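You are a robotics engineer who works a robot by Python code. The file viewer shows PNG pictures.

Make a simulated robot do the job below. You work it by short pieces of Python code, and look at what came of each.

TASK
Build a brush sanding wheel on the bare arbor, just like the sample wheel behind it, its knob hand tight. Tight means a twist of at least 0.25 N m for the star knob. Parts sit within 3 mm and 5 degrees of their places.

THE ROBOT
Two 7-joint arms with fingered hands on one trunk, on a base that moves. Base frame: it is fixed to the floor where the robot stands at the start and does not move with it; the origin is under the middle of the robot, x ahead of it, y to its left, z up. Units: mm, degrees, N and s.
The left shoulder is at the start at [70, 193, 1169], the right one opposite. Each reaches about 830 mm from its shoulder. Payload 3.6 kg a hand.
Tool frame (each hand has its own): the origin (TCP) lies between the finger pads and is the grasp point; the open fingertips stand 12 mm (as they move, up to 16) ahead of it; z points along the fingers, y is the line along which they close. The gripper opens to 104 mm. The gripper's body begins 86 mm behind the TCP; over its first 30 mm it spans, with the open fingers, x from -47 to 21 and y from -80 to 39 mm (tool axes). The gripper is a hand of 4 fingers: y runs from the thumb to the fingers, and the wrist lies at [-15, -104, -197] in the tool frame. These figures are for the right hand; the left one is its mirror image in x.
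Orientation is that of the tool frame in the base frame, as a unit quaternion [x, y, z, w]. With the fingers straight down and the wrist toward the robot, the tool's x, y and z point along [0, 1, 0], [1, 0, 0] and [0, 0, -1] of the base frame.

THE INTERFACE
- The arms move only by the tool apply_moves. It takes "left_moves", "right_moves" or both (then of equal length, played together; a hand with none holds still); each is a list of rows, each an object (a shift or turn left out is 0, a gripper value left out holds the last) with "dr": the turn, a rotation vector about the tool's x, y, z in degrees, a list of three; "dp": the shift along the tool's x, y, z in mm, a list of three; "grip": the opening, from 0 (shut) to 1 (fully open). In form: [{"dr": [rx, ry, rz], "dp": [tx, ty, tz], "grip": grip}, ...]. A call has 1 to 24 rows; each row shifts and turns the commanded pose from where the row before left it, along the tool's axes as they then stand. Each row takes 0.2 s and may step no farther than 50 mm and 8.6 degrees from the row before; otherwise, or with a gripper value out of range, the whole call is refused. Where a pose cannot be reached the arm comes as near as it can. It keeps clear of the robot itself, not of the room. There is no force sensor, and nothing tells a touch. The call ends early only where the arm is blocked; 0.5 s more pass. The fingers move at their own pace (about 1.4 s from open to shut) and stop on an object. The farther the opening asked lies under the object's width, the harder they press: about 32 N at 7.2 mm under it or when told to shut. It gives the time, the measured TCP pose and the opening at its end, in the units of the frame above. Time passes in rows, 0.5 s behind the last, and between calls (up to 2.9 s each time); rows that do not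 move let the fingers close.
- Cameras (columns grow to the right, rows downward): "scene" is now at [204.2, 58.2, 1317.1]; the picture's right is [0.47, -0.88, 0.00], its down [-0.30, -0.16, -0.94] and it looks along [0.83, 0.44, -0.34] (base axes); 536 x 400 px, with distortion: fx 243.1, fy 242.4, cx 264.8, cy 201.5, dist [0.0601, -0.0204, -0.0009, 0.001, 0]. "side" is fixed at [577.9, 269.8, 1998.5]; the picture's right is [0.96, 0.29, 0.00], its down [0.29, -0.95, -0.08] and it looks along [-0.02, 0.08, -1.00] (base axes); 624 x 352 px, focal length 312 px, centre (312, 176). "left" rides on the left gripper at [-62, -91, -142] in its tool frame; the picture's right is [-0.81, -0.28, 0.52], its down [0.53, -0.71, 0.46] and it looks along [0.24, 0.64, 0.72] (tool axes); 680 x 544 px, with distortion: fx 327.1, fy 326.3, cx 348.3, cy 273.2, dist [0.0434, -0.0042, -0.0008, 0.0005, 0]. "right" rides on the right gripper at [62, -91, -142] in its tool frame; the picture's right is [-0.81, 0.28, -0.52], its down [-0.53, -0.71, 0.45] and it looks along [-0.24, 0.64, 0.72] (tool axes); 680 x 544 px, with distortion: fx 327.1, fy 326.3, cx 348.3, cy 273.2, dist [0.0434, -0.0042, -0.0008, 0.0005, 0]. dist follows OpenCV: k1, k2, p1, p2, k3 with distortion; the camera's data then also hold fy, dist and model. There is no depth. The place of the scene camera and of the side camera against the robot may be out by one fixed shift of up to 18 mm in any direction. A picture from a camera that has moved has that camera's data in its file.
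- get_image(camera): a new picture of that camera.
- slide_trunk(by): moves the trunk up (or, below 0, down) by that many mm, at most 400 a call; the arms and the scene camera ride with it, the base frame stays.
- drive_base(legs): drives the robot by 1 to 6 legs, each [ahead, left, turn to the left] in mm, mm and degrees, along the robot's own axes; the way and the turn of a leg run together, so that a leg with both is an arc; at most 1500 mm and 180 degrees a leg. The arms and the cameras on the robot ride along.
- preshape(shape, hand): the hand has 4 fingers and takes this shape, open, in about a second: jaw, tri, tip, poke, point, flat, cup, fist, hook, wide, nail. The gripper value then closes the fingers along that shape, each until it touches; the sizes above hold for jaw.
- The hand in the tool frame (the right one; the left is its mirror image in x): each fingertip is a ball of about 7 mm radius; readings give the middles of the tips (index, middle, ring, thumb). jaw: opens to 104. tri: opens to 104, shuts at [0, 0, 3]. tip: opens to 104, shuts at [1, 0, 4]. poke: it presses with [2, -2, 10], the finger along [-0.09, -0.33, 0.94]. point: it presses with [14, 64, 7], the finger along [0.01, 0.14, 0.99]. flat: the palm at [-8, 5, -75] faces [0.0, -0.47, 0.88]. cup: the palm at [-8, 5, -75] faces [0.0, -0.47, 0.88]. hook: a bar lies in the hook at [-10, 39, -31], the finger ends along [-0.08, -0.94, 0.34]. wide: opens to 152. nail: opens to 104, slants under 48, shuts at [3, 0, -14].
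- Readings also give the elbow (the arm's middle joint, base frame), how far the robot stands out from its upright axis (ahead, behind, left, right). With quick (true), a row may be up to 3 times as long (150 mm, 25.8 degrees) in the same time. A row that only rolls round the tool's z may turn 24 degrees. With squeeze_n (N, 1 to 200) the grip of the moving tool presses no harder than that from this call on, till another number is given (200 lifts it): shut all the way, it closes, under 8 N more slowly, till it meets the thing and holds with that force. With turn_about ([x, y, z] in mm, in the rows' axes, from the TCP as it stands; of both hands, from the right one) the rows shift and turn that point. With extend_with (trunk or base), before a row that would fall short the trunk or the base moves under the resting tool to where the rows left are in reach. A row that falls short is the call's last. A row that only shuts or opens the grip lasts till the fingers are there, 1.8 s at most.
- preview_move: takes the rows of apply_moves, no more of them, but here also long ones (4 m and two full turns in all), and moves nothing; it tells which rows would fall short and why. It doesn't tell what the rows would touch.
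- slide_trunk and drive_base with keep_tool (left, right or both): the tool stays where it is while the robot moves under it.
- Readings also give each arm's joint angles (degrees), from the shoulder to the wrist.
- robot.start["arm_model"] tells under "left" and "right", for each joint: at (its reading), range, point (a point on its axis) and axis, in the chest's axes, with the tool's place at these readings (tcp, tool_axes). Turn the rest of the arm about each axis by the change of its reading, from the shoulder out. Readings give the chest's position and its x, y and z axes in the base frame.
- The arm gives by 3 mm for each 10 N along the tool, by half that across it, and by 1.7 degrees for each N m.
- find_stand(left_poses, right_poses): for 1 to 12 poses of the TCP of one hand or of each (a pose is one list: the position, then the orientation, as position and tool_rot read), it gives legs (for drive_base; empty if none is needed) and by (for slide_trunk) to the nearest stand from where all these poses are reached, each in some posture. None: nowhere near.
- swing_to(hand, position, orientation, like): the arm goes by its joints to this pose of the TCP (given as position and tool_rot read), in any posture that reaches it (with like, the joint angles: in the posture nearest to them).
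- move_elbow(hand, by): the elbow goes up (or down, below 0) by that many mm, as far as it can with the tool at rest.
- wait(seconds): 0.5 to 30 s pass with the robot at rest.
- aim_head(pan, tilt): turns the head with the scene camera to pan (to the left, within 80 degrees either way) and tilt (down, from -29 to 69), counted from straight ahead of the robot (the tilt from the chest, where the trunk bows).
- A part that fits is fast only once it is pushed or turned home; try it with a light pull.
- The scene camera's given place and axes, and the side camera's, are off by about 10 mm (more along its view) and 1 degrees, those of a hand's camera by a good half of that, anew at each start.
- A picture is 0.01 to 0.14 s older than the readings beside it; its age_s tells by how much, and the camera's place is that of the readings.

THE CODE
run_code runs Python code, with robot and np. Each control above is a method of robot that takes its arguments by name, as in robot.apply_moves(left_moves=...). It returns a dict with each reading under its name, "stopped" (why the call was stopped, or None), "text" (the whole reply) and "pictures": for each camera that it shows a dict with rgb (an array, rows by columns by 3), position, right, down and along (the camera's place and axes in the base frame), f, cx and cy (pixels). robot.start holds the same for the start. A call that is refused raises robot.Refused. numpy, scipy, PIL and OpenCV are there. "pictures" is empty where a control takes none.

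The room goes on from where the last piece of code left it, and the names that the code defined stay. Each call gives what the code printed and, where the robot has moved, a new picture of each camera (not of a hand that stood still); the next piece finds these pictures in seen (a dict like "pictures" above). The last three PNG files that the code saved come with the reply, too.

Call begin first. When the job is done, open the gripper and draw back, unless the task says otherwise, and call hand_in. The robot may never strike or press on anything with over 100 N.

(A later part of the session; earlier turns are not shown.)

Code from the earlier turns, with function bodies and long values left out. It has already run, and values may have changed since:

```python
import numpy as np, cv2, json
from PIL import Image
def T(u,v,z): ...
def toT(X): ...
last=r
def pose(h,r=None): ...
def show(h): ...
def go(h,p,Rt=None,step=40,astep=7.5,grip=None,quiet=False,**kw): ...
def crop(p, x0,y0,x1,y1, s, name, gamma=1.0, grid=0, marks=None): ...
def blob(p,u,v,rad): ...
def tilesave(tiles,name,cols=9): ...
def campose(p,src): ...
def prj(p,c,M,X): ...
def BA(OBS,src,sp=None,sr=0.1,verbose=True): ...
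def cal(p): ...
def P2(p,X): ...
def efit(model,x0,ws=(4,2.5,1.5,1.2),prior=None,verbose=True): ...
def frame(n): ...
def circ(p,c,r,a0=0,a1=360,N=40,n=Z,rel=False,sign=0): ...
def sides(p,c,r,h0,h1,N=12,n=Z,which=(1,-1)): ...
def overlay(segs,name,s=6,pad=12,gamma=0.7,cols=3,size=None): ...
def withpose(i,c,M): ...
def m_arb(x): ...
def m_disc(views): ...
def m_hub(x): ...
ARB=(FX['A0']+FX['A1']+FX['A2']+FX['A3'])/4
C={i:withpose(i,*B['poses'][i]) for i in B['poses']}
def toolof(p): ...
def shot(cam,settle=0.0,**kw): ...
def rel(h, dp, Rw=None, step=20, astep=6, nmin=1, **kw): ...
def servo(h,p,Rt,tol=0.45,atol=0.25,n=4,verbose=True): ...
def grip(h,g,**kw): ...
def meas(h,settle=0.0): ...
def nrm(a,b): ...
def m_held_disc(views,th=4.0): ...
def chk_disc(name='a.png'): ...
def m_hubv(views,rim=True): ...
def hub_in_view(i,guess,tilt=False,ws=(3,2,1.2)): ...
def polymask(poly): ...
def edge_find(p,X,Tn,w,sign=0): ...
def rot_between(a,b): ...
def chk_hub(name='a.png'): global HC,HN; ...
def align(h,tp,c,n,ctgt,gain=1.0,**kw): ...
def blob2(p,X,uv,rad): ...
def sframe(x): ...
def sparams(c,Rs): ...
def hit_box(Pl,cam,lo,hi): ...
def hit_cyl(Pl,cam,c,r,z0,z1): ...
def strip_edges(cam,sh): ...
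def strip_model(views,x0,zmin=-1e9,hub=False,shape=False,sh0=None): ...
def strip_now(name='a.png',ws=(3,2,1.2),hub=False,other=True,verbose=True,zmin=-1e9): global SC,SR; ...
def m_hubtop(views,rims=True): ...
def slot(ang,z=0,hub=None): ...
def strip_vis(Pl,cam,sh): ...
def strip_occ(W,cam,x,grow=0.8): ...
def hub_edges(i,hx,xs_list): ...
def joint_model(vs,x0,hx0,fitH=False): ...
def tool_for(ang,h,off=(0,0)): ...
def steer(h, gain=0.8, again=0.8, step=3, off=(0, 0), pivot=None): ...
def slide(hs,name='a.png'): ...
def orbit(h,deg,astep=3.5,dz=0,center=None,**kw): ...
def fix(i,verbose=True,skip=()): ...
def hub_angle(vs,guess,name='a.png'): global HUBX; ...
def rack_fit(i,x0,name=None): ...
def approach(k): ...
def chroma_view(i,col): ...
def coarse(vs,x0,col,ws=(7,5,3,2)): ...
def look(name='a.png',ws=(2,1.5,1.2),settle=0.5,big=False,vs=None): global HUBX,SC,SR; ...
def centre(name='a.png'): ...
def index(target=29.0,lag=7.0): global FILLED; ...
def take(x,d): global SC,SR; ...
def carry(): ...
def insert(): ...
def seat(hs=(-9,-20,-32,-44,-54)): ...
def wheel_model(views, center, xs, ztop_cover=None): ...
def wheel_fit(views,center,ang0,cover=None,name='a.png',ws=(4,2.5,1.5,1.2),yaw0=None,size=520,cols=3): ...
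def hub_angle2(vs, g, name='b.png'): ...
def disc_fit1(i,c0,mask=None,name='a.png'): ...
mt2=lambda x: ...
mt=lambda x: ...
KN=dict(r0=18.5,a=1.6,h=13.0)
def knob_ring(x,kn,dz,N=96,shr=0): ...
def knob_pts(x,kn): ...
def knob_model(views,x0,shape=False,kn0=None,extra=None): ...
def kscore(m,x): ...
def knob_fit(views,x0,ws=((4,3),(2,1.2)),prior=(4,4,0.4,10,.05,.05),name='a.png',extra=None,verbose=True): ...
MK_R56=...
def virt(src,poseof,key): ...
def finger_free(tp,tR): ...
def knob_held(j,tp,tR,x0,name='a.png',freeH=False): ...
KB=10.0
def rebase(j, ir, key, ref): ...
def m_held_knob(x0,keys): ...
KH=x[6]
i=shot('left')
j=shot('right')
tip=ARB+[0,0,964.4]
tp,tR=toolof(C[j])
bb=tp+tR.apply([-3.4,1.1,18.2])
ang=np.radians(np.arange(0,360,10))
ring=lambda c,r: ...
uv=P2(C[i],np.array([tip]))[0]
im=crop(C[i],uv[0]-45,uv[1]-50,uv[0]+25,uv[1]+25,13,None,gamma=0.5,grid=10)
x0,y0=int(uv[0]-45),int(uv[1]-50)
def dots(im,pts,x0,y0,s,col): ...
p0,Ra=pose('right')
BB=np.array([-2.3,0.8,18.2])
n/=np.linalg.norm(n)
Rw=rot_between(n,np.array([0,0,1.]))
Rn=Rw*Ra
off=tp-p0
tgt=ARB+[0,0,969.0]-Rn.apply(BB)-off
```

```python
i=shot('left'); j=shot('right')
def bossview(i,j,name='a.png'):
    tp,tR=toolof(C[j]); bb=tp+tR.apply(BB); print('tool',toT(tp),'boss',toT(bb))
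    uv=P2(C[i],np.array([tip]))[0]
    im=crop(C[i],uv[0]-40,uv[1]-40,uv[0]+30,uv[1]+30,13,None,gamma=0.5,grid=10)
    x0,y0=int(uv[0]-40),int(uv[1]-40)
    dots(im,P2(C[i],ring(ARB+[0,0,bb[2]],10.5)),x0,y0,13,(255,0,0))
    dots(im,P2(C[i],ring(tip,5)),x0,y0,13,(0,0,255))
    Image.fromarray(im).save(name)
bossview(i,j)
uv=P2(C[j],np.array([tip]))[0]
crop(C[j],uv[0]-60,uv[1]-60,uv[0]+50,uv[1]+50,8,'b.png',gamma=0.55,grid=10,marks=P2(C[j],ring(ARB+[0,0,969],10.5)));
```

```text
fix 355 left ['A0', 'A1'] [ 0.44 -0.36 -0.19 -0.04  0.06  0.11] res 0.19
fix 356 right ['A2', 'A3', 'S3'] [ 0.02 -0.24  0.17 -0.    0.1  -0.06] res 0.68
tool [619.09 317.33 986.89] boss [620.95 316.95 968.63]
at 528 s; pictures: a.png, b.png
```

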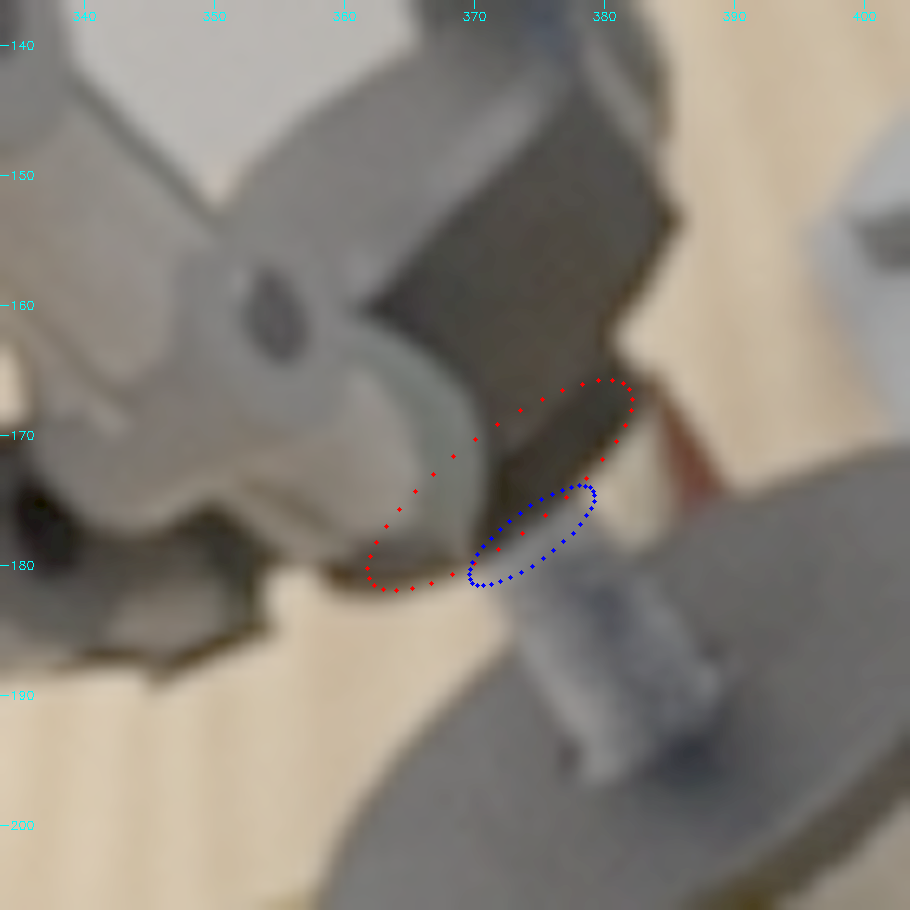

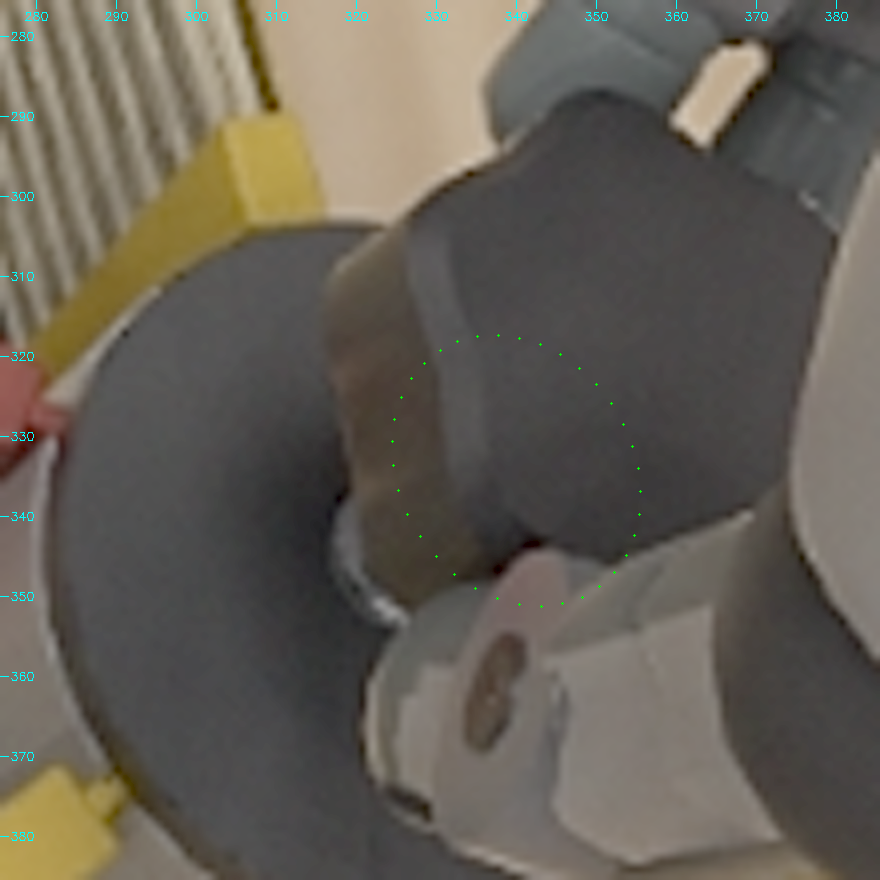

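```python
p0,Ra=pose('right')
rel('right',[0,0,-6.0],step=1.5); show('right'); print(toT(pose('right')[0])-toT(p0))
i=shot('left'); j=shot('right'); bossview(i,j)
uv=P2(C[j],np.array([tip]))[0]
crop(C[j],uv[0]-60,uv[1]-60,uv[0]+50,uv[1]+50,8,'b.png',gamma=0.55,grid=10);
```

```text
right T [619.69 316.91 980.6 ] yaw 55.1 z [-0.025, 0.016, -1.0] gap 31.6 q [109.0, 26.9, -104.9, 107.5, -115.0, 43.3, -142.4] t 529.7
[ 0.4  -1.56 -6.5 ]
fix 357 left ['A0'] [ 0.43 -0.06  0.17 -0.02 -0.04  0.04] res 0.03
fix 358 right ['A2', 'A3', 'S3'] [-0.26 -0.63  0.01 -0.05  0.17 -0.05] res 0.53
tool [620.   317.69 980.51] boss [621.87 317.3  962.25]
at 530 s; pictures: scene, right, side, a.png, b.png
```

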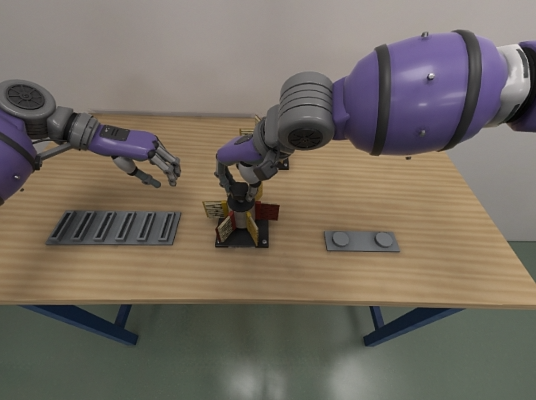

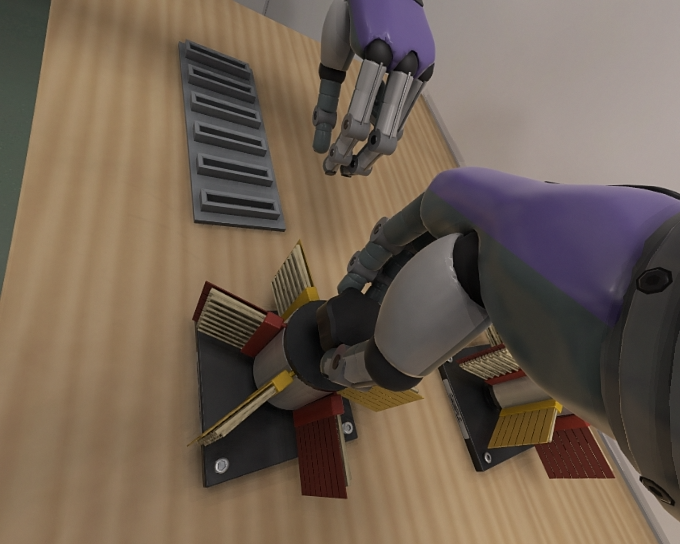

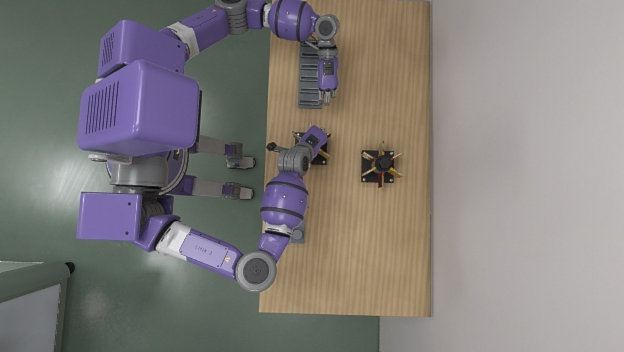

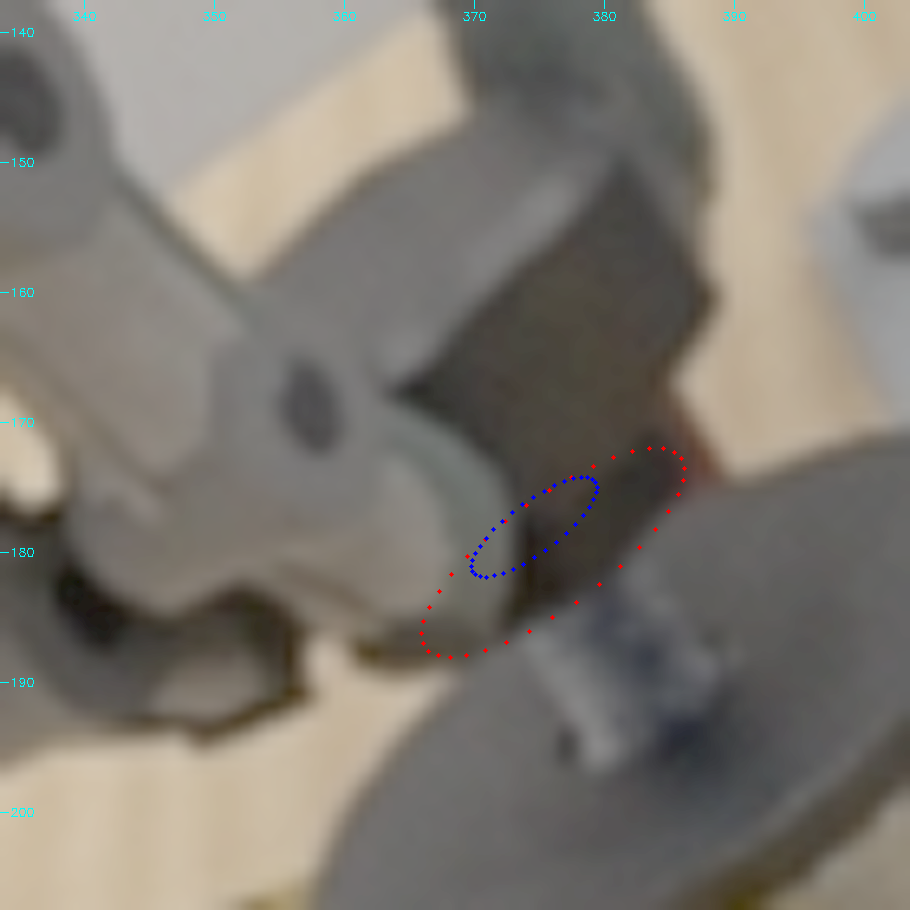

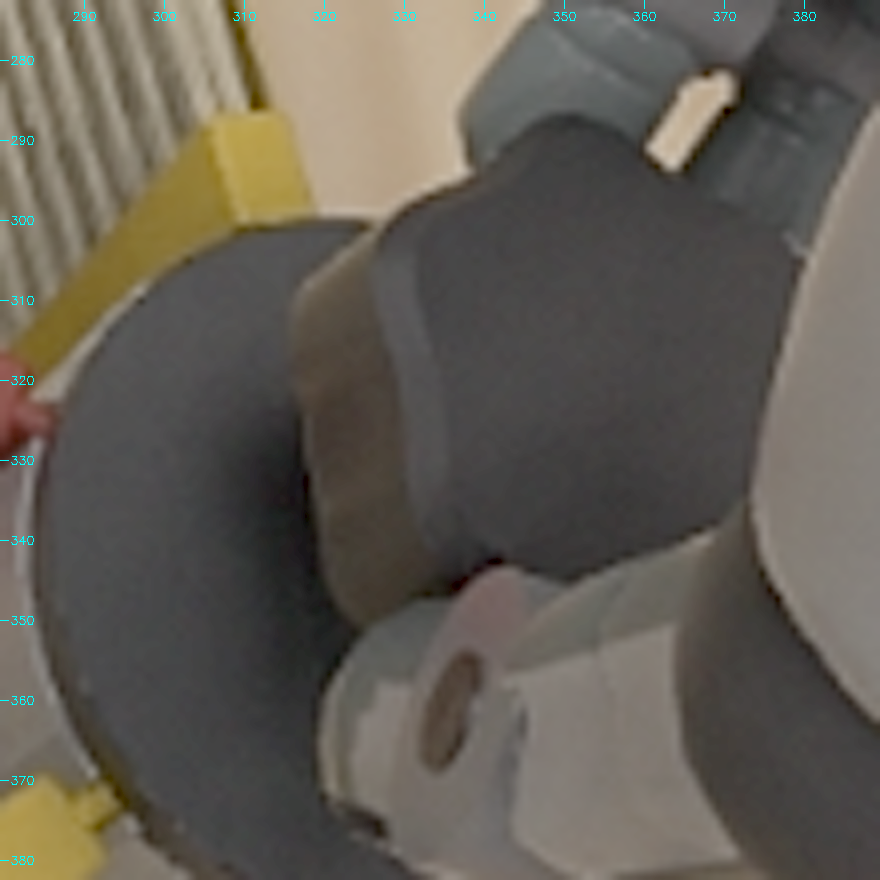

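```python
def knobpatch(j): return cv2.cvtColor(C[j]['rgb'][280:380,310:385],cv2.COLOR_RGB2GRAY).astype(np.float32)
z0=pose('right')[0][2]
for k in range(2):
    pb=pose('right')[0]
    rel('right',[0,0,-2.0],step=1.0); show('right'); d=toT(pose('right')[0])-toT(pb); print(d)
    j=shot('right'); print(toT(toolof(C[j])[0]))
    if d[2]>-1.0: break
i=shot('left'); bossview(i,j)
uv=P2(C[j],np.array([tip]))[0]
crop(C[j],280,270,390,380,8,'b.png',gamma=0.55,grid=10);
```

```text
right T [619.32 317.84 980.4 ] yaw 55.1 z [-0.026, 0.015, -1.0] gap 31.6 q [108.8, 27.0, -105.0, 107.6, -115.3, 43.2, -142.3] t 530.5
[-0.37  0.93 -0.2 ]
fix 359 right ['A2', 'A3', 'S3'] [ 0.1  -0.37  0.09 -0.02  0.09 -0.13] res 0.47
[619.73 317.   979.94]
fix 360 left ['A1'] [ 0.13  0.06  0.03  0.   -0.01  0.02] res 0.01
tool [619.73 317.   979.94] boss [621.57 316.63 961.68]
at 531 s; pictures: scene, side, a.png, b.png
```

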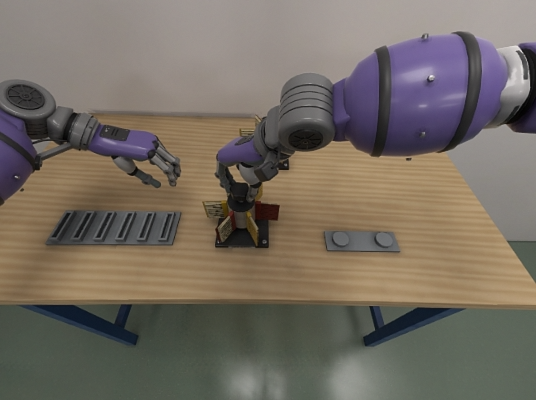

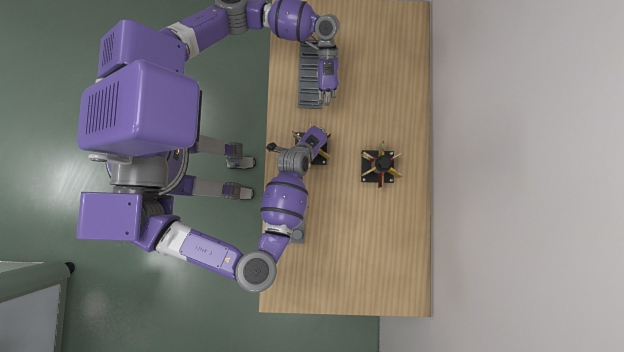

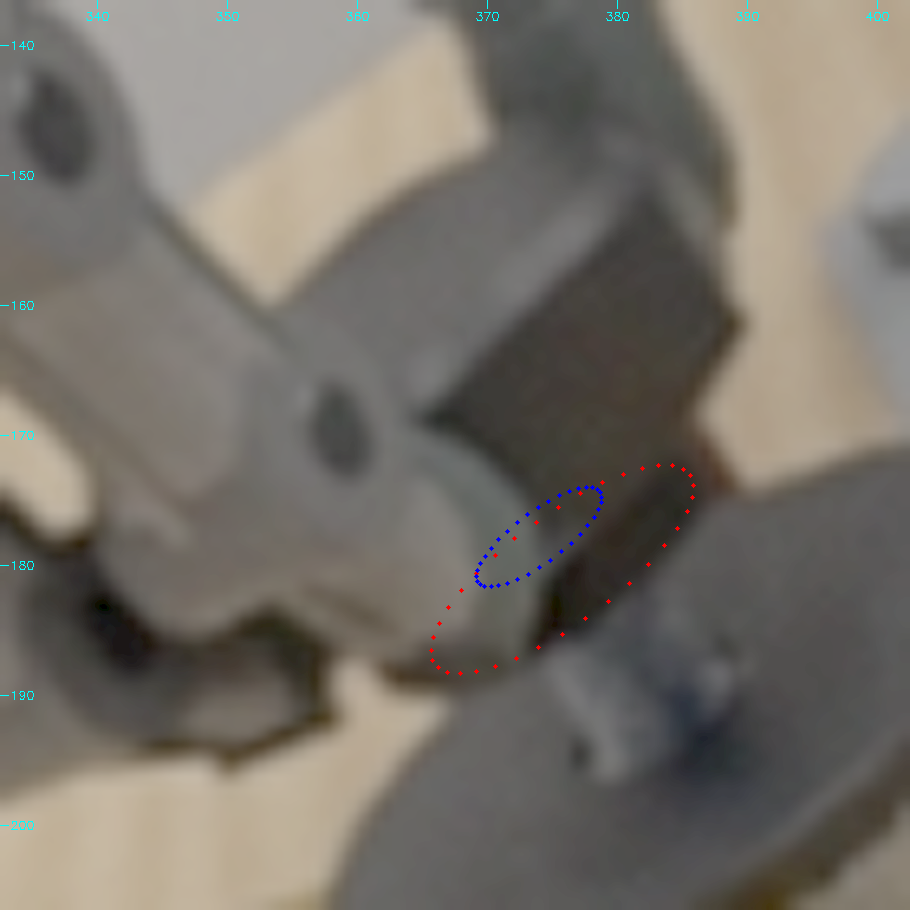

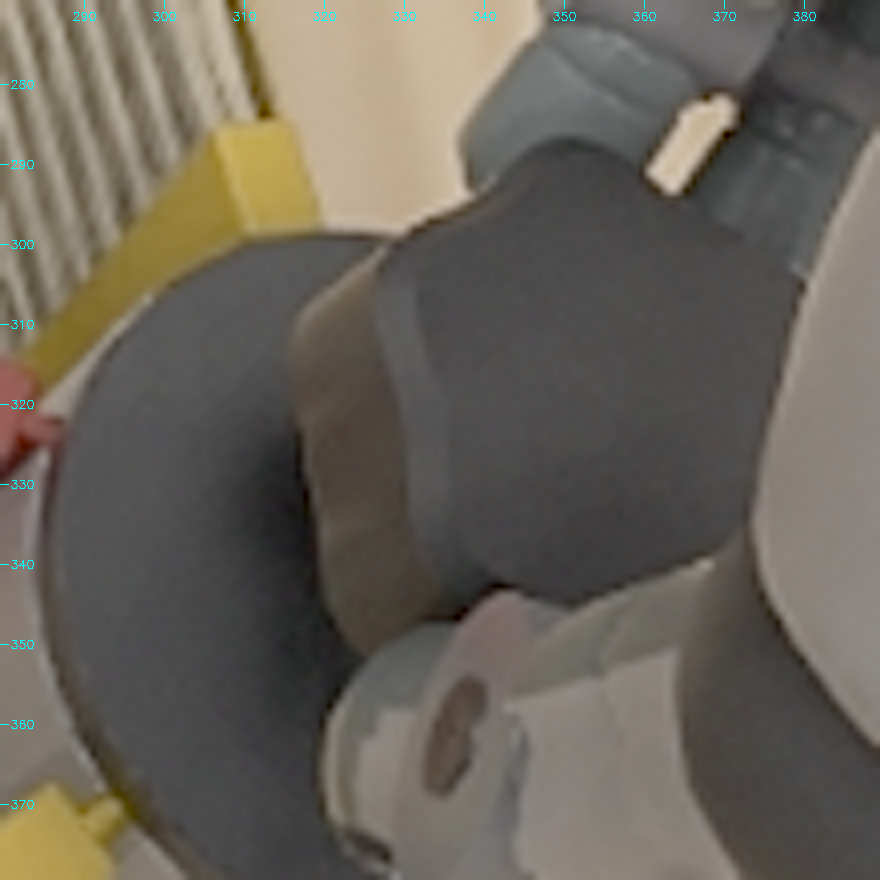

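```python
pb=pose('right')[0]
rel('right',[0,0,-2.0],step=1.0); show('right'); d=toT(pose('right')[0])-toT(pb); print(d)
j=shot('right'); print(toT(toolof(C[j])[0]))
i=shot('left'); bossview(i,j)
crop(C[j],280,270,390,380,8,'b.png',gamma=0.55,grid=10);
print(last['text'] if 'text' in last else last.keys())
```

```text
right T [619.36 317.21 977.4 ] yaw 55.0 z [-0.024, 0.014, -1.0] gap 31.6 q [108.6, 27.0, -105.0, 107.7, -115.6, 43.2, -142.1] t 531.1
[ 0.03 -0.63 -3.  ]
fix 361 right ['A2', 'A3', 'S3'] [ 0.59  0.3  -0.27  0.05  0.1  -0.05] res 0.31
[619.41 316.92 978.24]
fix 362 left ['A0', 'A1'] [ 0.58 -0.59 -0.3  -0.05  0.07  0.12] res 0.26
tool [619.41 316.92 978.24] boss [621.27 316.56 959.98]
t: 531.1
left_position: [508.5, 638.3, 960.8]
left_tool_rot: [0.972, 0.175, 0.029, 0.154]
left_finger_gap: 21.3
left_shape: tri
left_fingertips: [[-9.2, 18.0, 4.5], [8.4, 18.4, 4.1], [24.6, -6.6, -56.3], [0.4, -19.1, 2.8]]
left_joint angles: [58.8, 49.4, -35.0, 77.9, 110.8, -79.0, -75.9]
left_elbow: [180.6, 752.8, 1105.8]
right_position: [513.7, 469.4, 977.4]
right_tool_rot: [0.171, 0.985, 0.001, -0.014]
right_finger_gap: 31.6
right_shape: tri
right_fingertips: [[8.5, 21.3, 4.5], [-8.7, 23.2, 4.0], [-25.5, -4.2, -65.2], [0.0, -24.4, 3.0]]
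right_joint angles: [108.6, 27.0, -105.0, 107.7, -115.6, 43.2, -142.1]
right_elbow: [498.8, 83.4, 1250.8]
right joints allow a turn about the tool's z of: [340.0, -10.0]
trunk travel left (down, up): [-480.0, 56.0]
robot x, y, heading: [96.6, 292.6, 15.4]
stands out: [535.0, 260.0, 502.0, 374.0]
chest position: [121.1, 302.1, 1263.2]
chest axes: [[0.914, 0.2493, -0.3202], [-0.2631, 0.9648, 0.0], [0.3089, 0.0843, 0.9473]]
head pan, tilt: [0.1, 52.0]
at 531 s; pictures: scene, side, a.png, b.png
```

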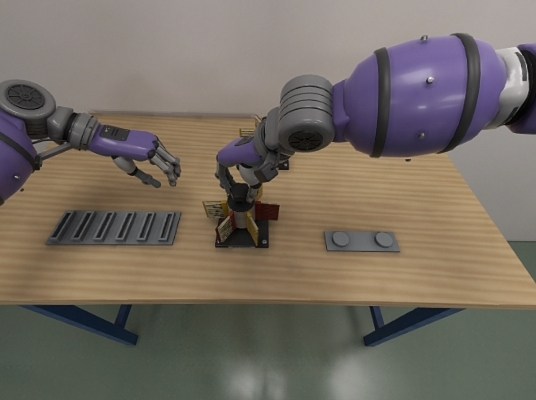

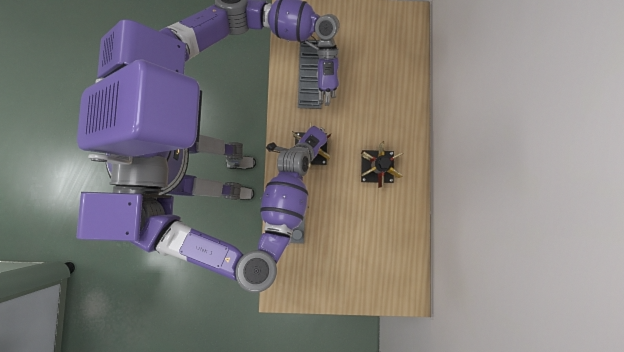

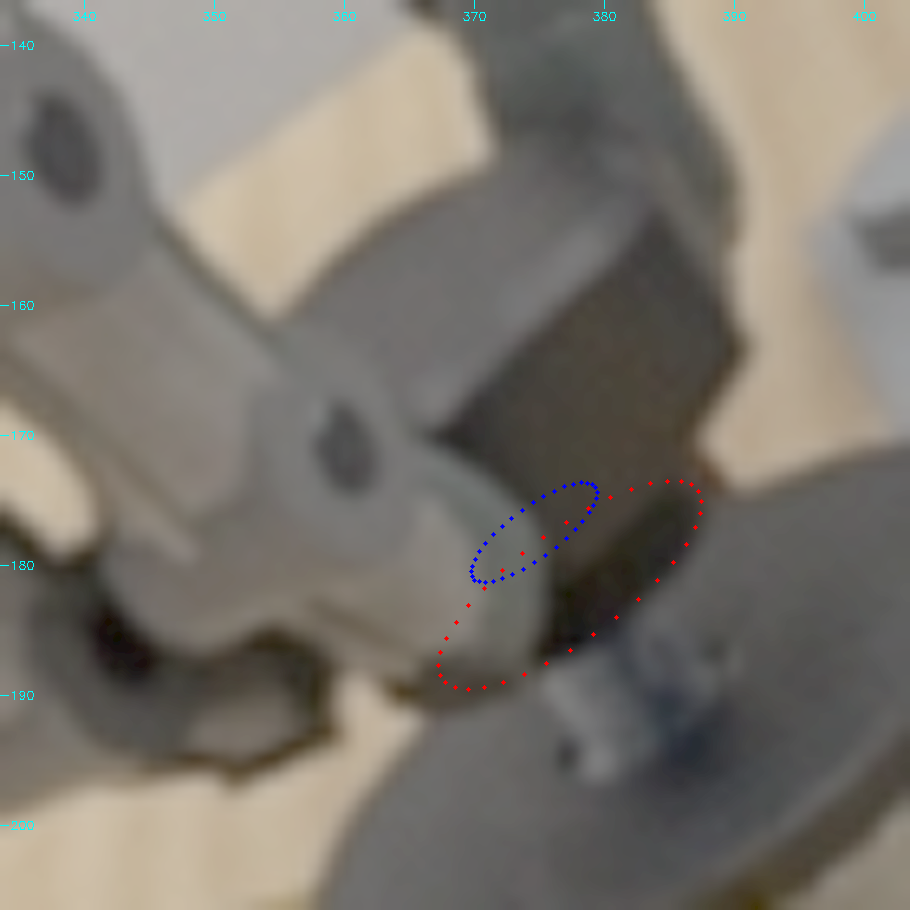

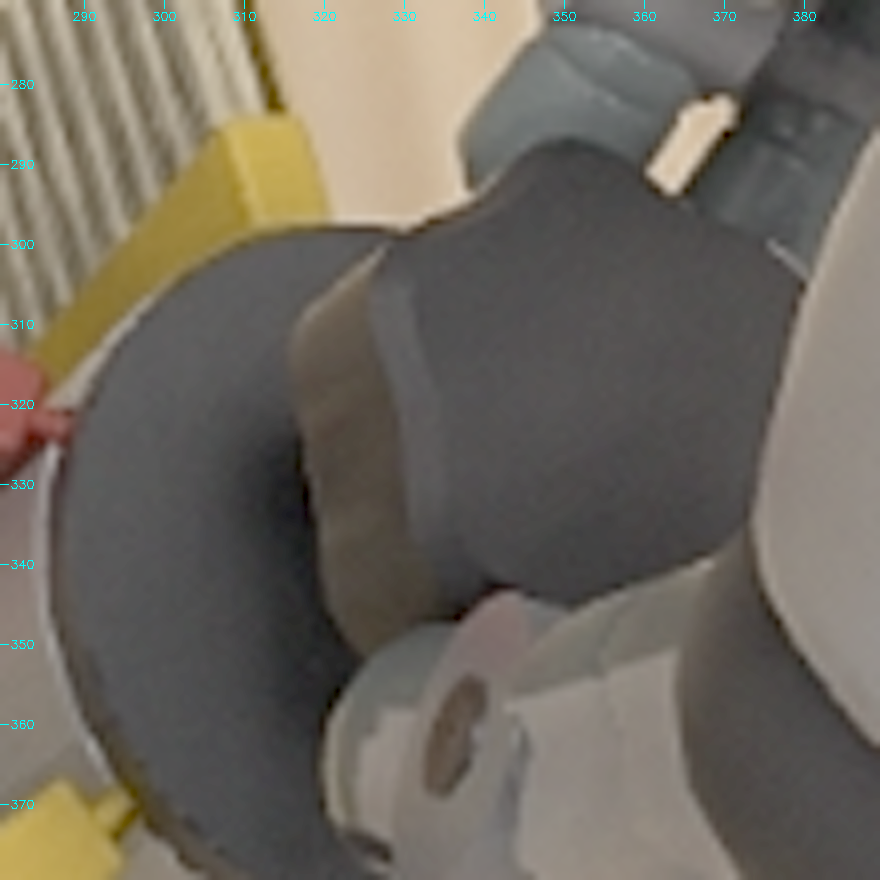

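```python
zprev=978.0
for k in range(3):
    rel('right',[0,0,-2.0],step=1.0); show('right')
    zs=[]
    for q in range(3):
        j=shot('right',verbose=False); zs.append(toT(toolof(C[j])[0]))
    z=np.mean(zs,0); print('cam',z,np.std(zs,0))
    if z[2]-zprev>-0.8: break
    zprev=z[2]
i=shot('left'); bossview(i,j)
crop(C[j],280,270,390,380,8,'b.png',gamma=0.55,grid=10);
```

```text
right T [619.26 317.24 976.  ] yaw 55.0 z [-0.024, 0.014, -1.0] gap 31.6 q [108.4, 27.0, -105.1, 107.7, -115.9, 43.1, -142.0] t 531.7
cam [619.18 317.2  976.22] [0.   0.   0.01]
right T [619.59 318.08 974.5 ] yaw 55.0 z [-0.024, 0.016, -1.0] gap 31.6 q [108.1, 26.8, -105.2, 107.3, -116.1, 42.9, -142.1] t 532.3
cam [619.31 317.53 973.53] [0. 0. 0.]
right T [619.57 317.98 974.1 ] yaw 55.0 z [-0.021, 0.016, -1.0] gap 32.0 q [108.0, 26.9, -105.2, 107.3, -116.3, 42.8, -142.1] t 532.8
cam [619.33 317.49 973.6 ] [0.   0.   0.01]
fix 372 left ['A0', 'A1'] [ 0.39 -0.31 -0.16 -0.04  0.06  0.11] res 0.17
tool [619.32 317.49 973.61] boss [621.23 317.17 955.35]
at 533 s; pictures: scene, right, side, a.png, b.png
```

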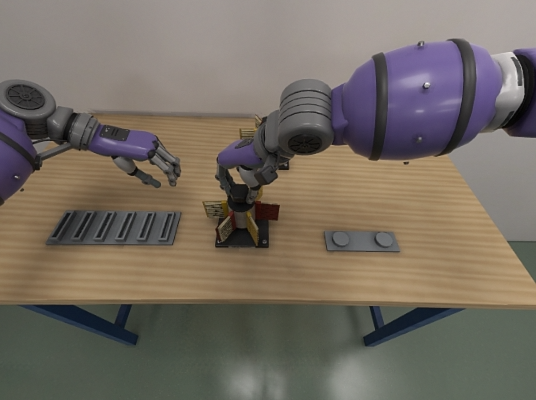

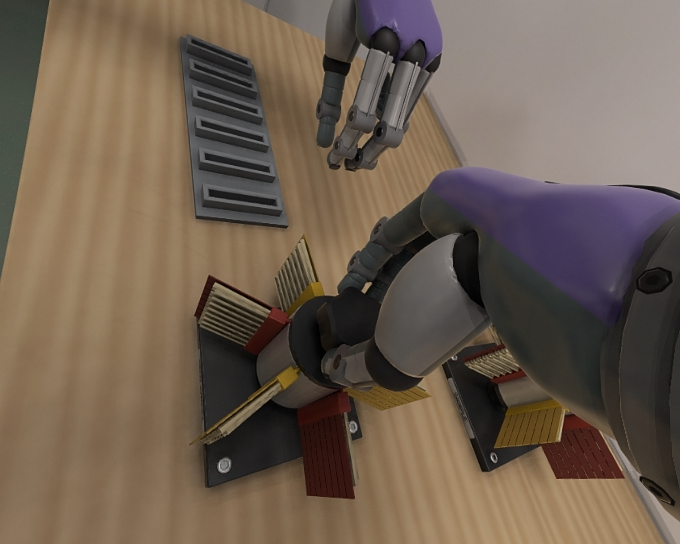

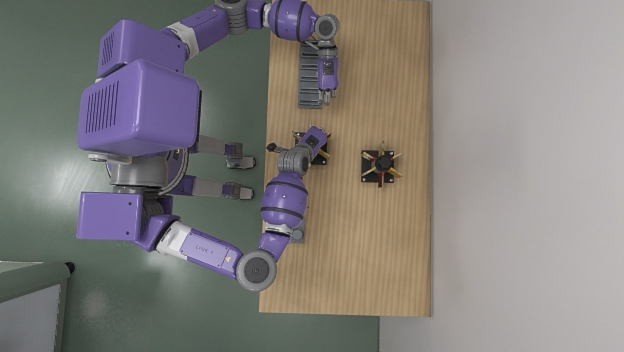

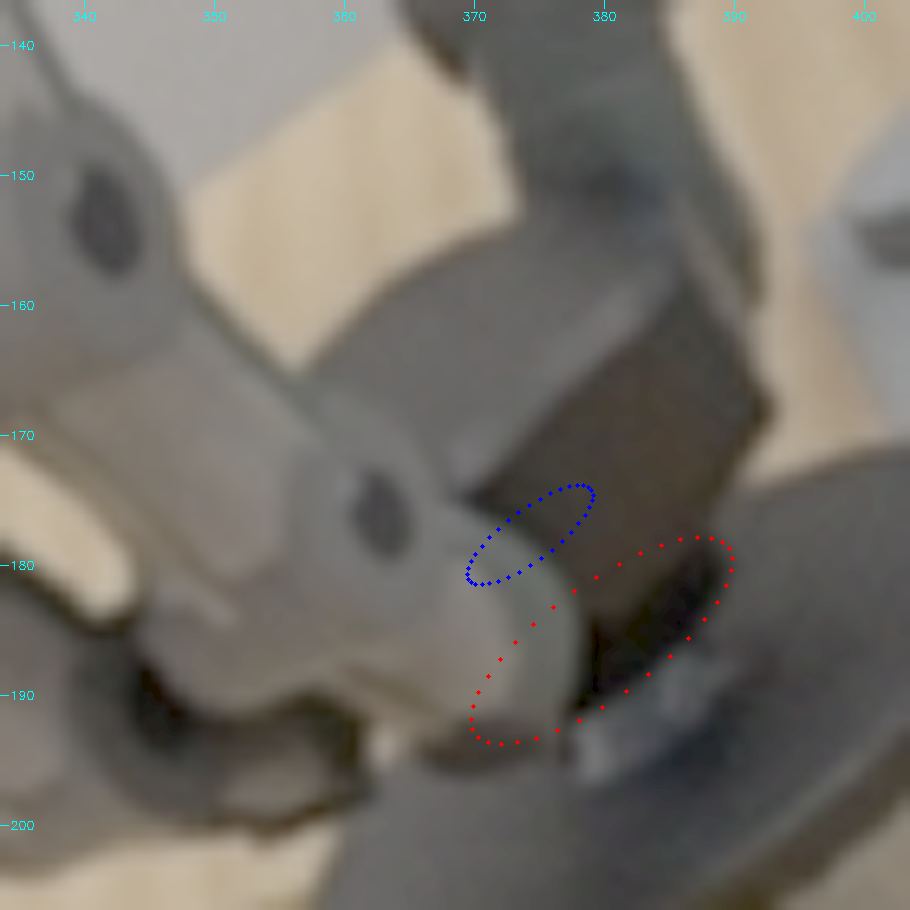

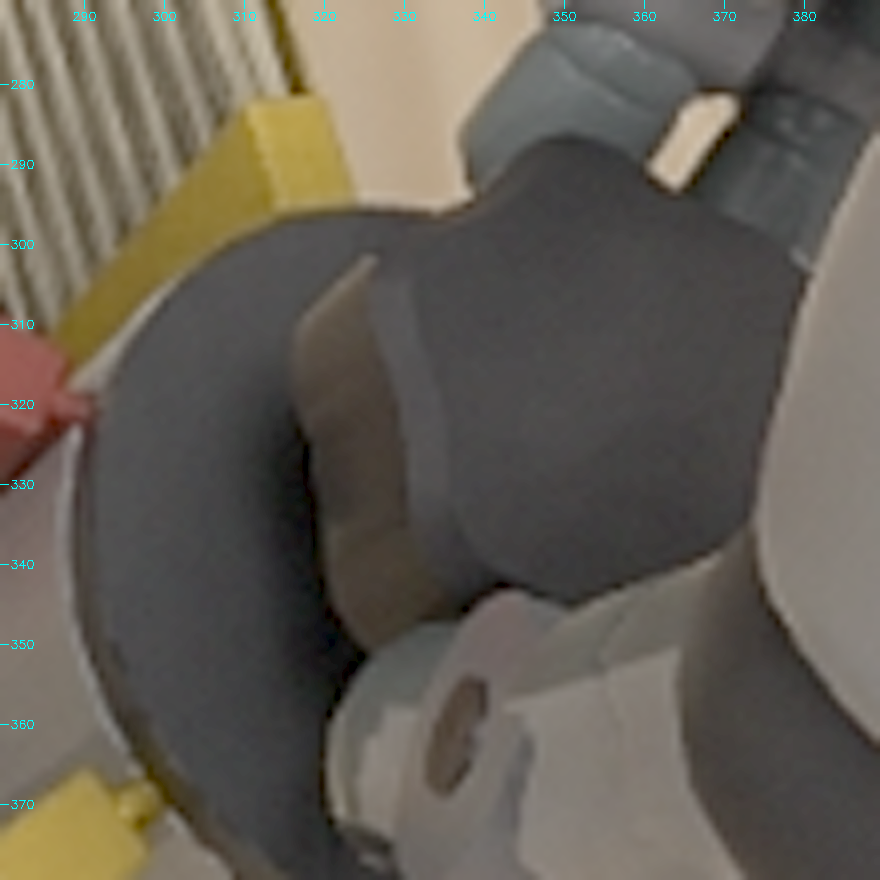

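```python
pl,Rl=pose('left')
go('left',T(667,548,965),Rl,step=20)
r=orbit('right',-60,astep=5,dz=-0.4); show('right')
j=shot('right'); print(toT(toolof(C[j])[0]))
i=shot('left'); bossview(i,j)
crop(C[j],280,270,390,380,8,'b.png',gamma=0.55,grid=10);
```

```text
left T [668.57 546.76 965.3 ] yaw -84.9 z [0.028, -0.308, -0.951] gap 21.3 q [62.7, 49.9, -33.1, 64.3, 112.1, -88.2, -85.1] t 534.1
   err [ 1.57 -1.24  0.3 ] 0.11 deg
right T [620.52 318.45 972.6 ] yaw -4.6 z [-0.0, 0.024, -1.0] gap 32.5 q [101.9, 13.5, -99.0, 109.4, -136.2, 89.7, -75.2] t 536.8
fix 373 right ['A0', 'A1', 'S0'] [-0.32  0.23 -0.61  0.01  0.04  0.1 ] res 0.24
[620.78 318.43 972.79]
fix 374 left ['A0', 'A1'] [-0.43 -0.23 -0.08 -0.02  0.09 -0.04] res 0.09
tool [620.78 318.43 972.79] boss [621.39 316.51 954.54]
at 537 s; pictures: scene, right, left, side, a.png, b.png
```

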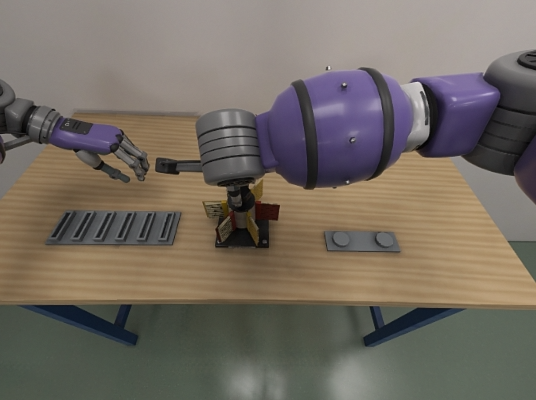

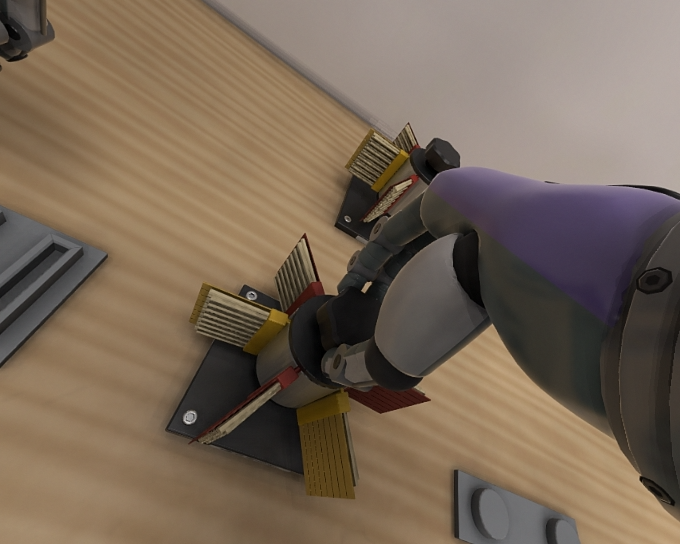

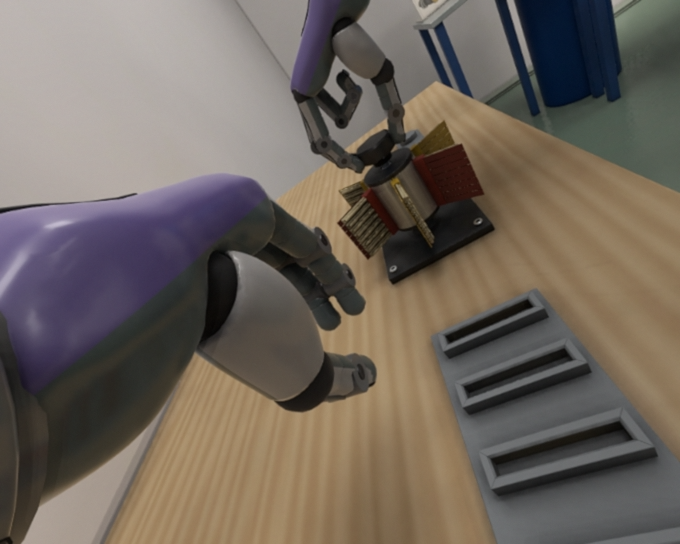

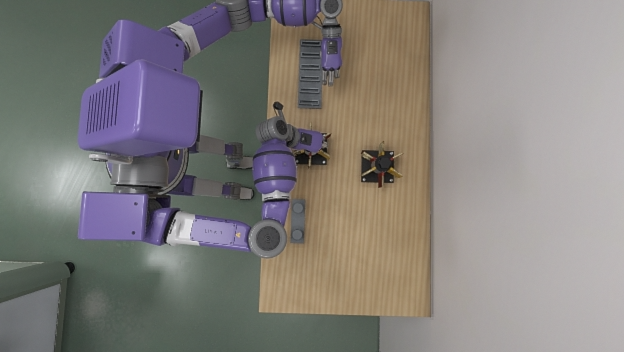

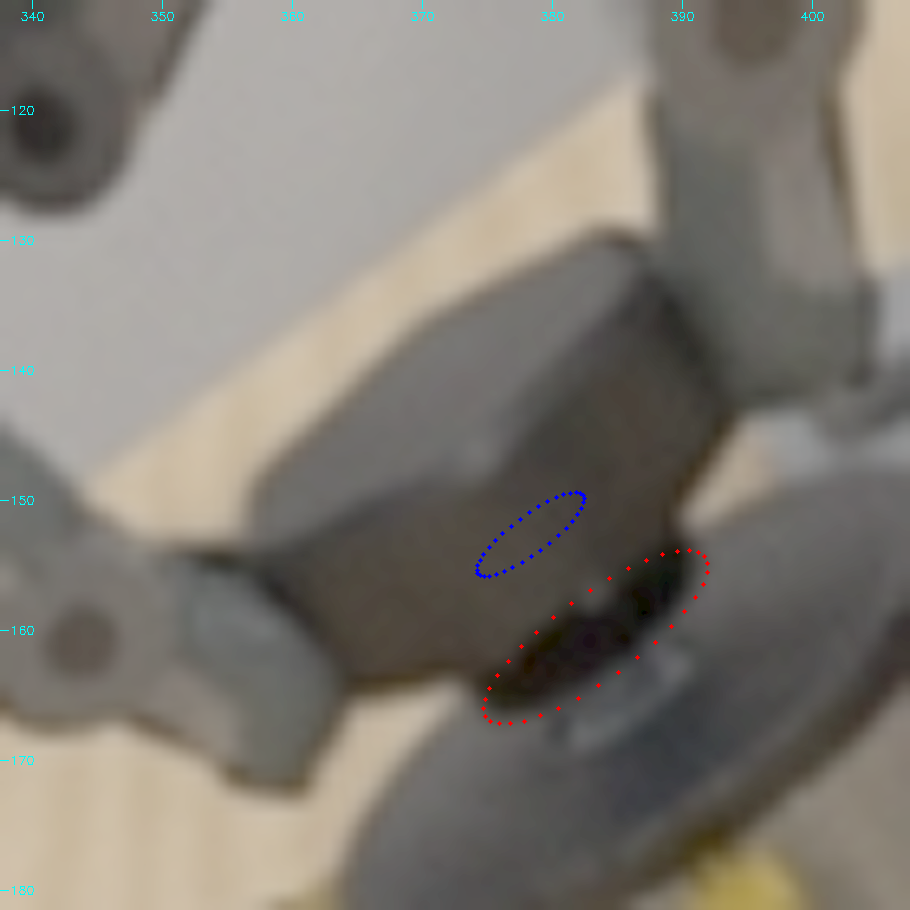

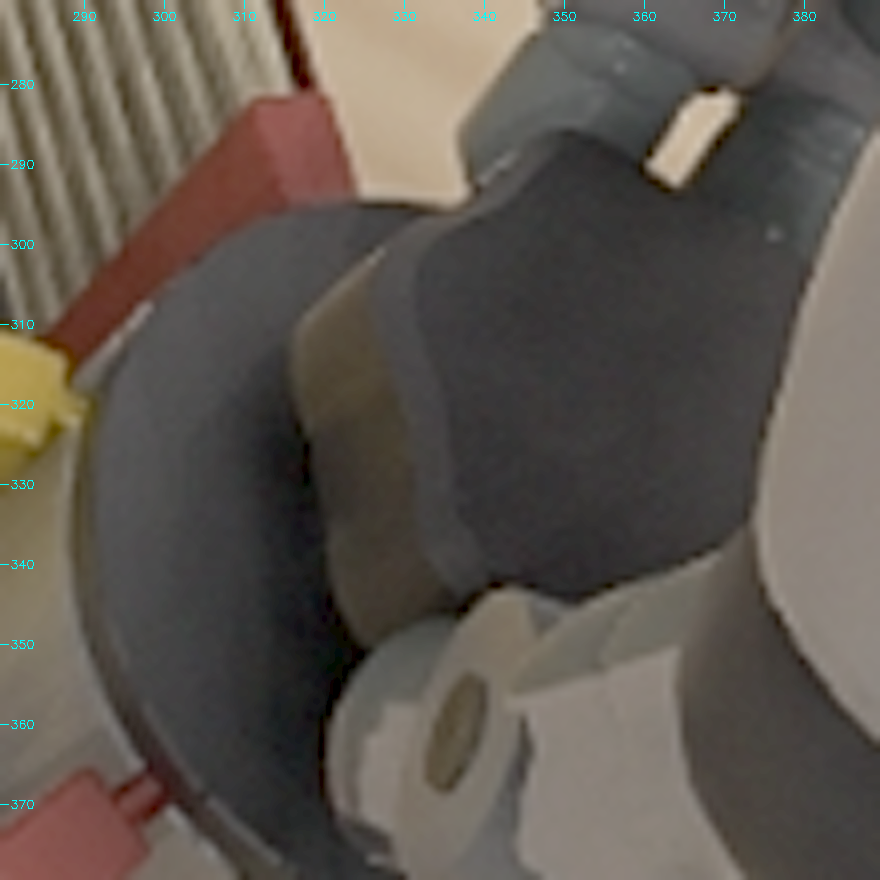

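```python
r=orbit('right',-58,astep=5,dz=-0.3); show('right')
j=shot('right'); print(toT(toolof(C[j])[0]))
i=shot('left'); bossview(i,j)
crop(C[j],280,270,390,380,8,'b.png',gamma=0.55,grid=10);
```

```text
right T [622.48 319.16 973.4 ] yaw -63.1 z [0.019, 0.01, -1.0] gap 31.3 q [101.7, -4.4, -98.1, 83.0, -115.5, 113.4, -30.9] t 539.5
fix 375 right ['A0', 'A1', 'S0', 'S3'] [-0.35 -0.61 -0.15 -0.09  0.    0.02] res 0.26
[623.27 317.66 972.54]
fix 376 left ['A0', 'A1'] [-0.51 -0.36 -0.18 -0.02  0.11 -0.05] res 0.14
tool [623.27 317.66 972.54] boss [621.94 316.05 954.29]
at 540 s; pictures: scene, right, side, a.png, b.png
```

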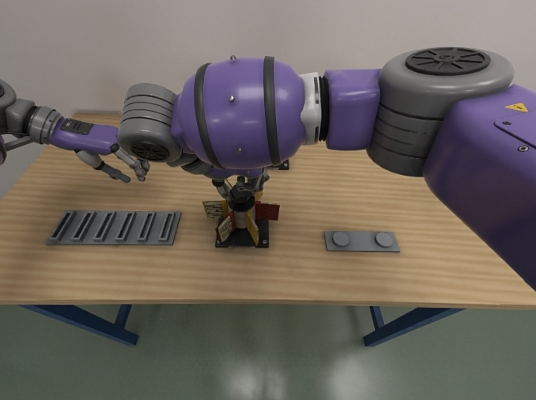

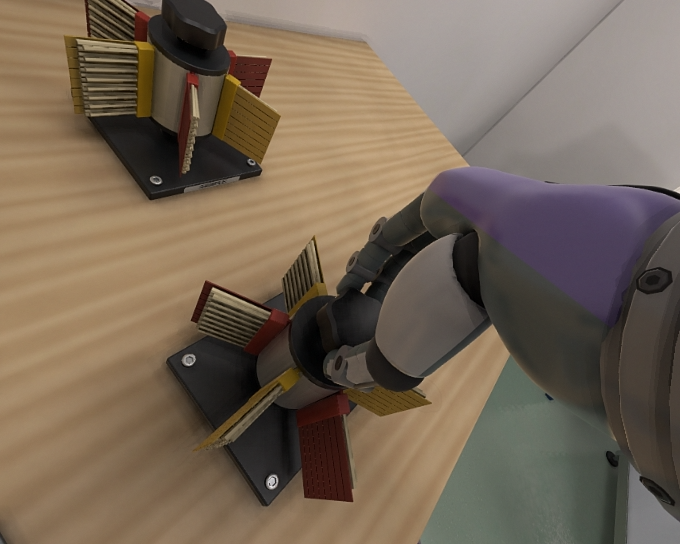

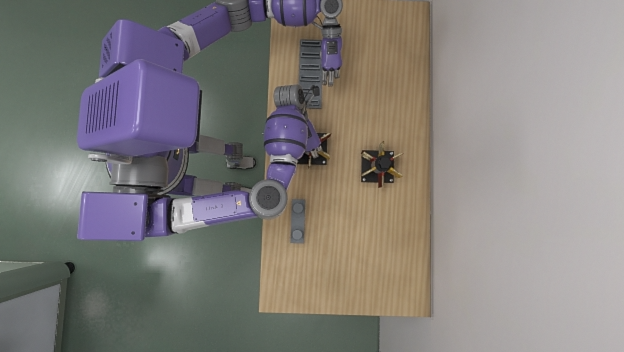

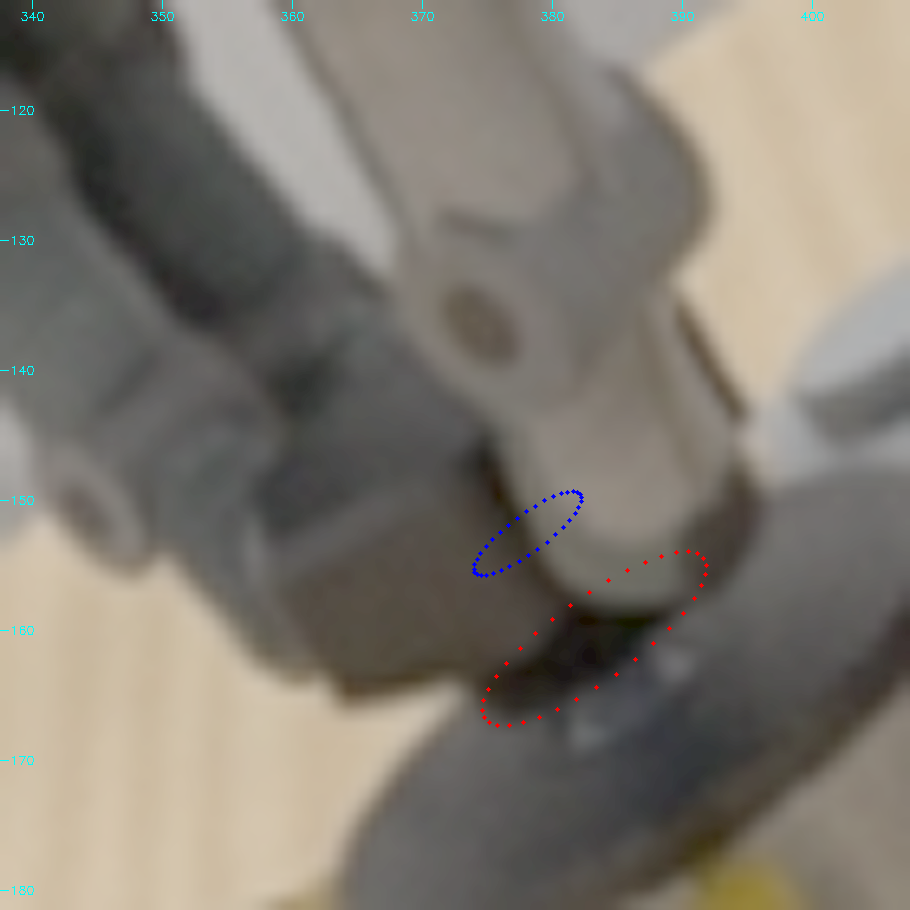

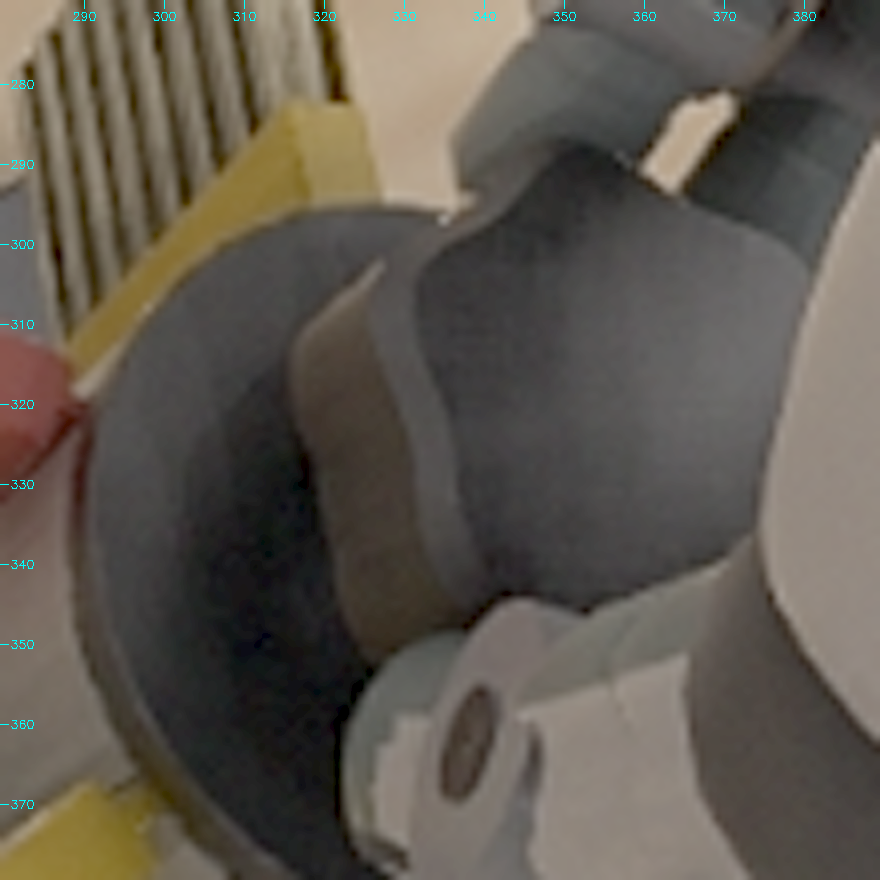

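```python
grip('right',0.58); show('right')
p0,Ra=pose('right')
r=orbit('right',118,astep=8); show('right')
j=shot('right'); print(toT(toolof(C[j])[0]))
i=shot('left')
C[j]['mask']=MK_R56
try:
    x,sc=knob_fit([i,j],[621,316.6,976.5,-63+30,0,0],prior=(1,1,4,10,.05,.05),extra=None,name='a.png')
except Exception as e: print(e)
crop(C[j],280,270,390,380,8,'b.png',gamma=0.55,grid=10);
print(KN)
```

```text
gap 59.8 [[8.7, 37.2, 3.8], [-9.2, 36.6, 4.8], [-24.5, -6.8, -56.0], [0.5, -38.9, 2.6]]
right T [622.51 316.24 972.3 ] yaw -63.1 z [0.019, 0.01, -1.0] gap 59.8 q [101.6, -4.3, -98.2, 83.1, -115.6, 113.4, -30.9] t 541.0
right T [619.75 318.66 973.1 ] yaw 55.2 z [-0.021, 0.012, -1.0] gap 59.9 q [118.7, 23.1, -117.6, 107.5, -115.2, 33.5, -134.4] t 544.3
fix 377 right ['A3', 'S3'] [-0.32 -0.34 -0.48 -0.05  0.12 -0.07] res 0.04
[619.65 318.22 972.31]
fix 378 left ['A0', 'A1'] [-0.41 -0.5  -0.16 -0.04  0.09 -0.05] res 0.16
knob [621.24 316.96 978.   -29.5    0.01   0.09] score 0.68
{'r0': 19.9, 'a': 1.27, 'h': 14.5}
at 544 s; pictures: scene, right, side, a.png, b.png
```

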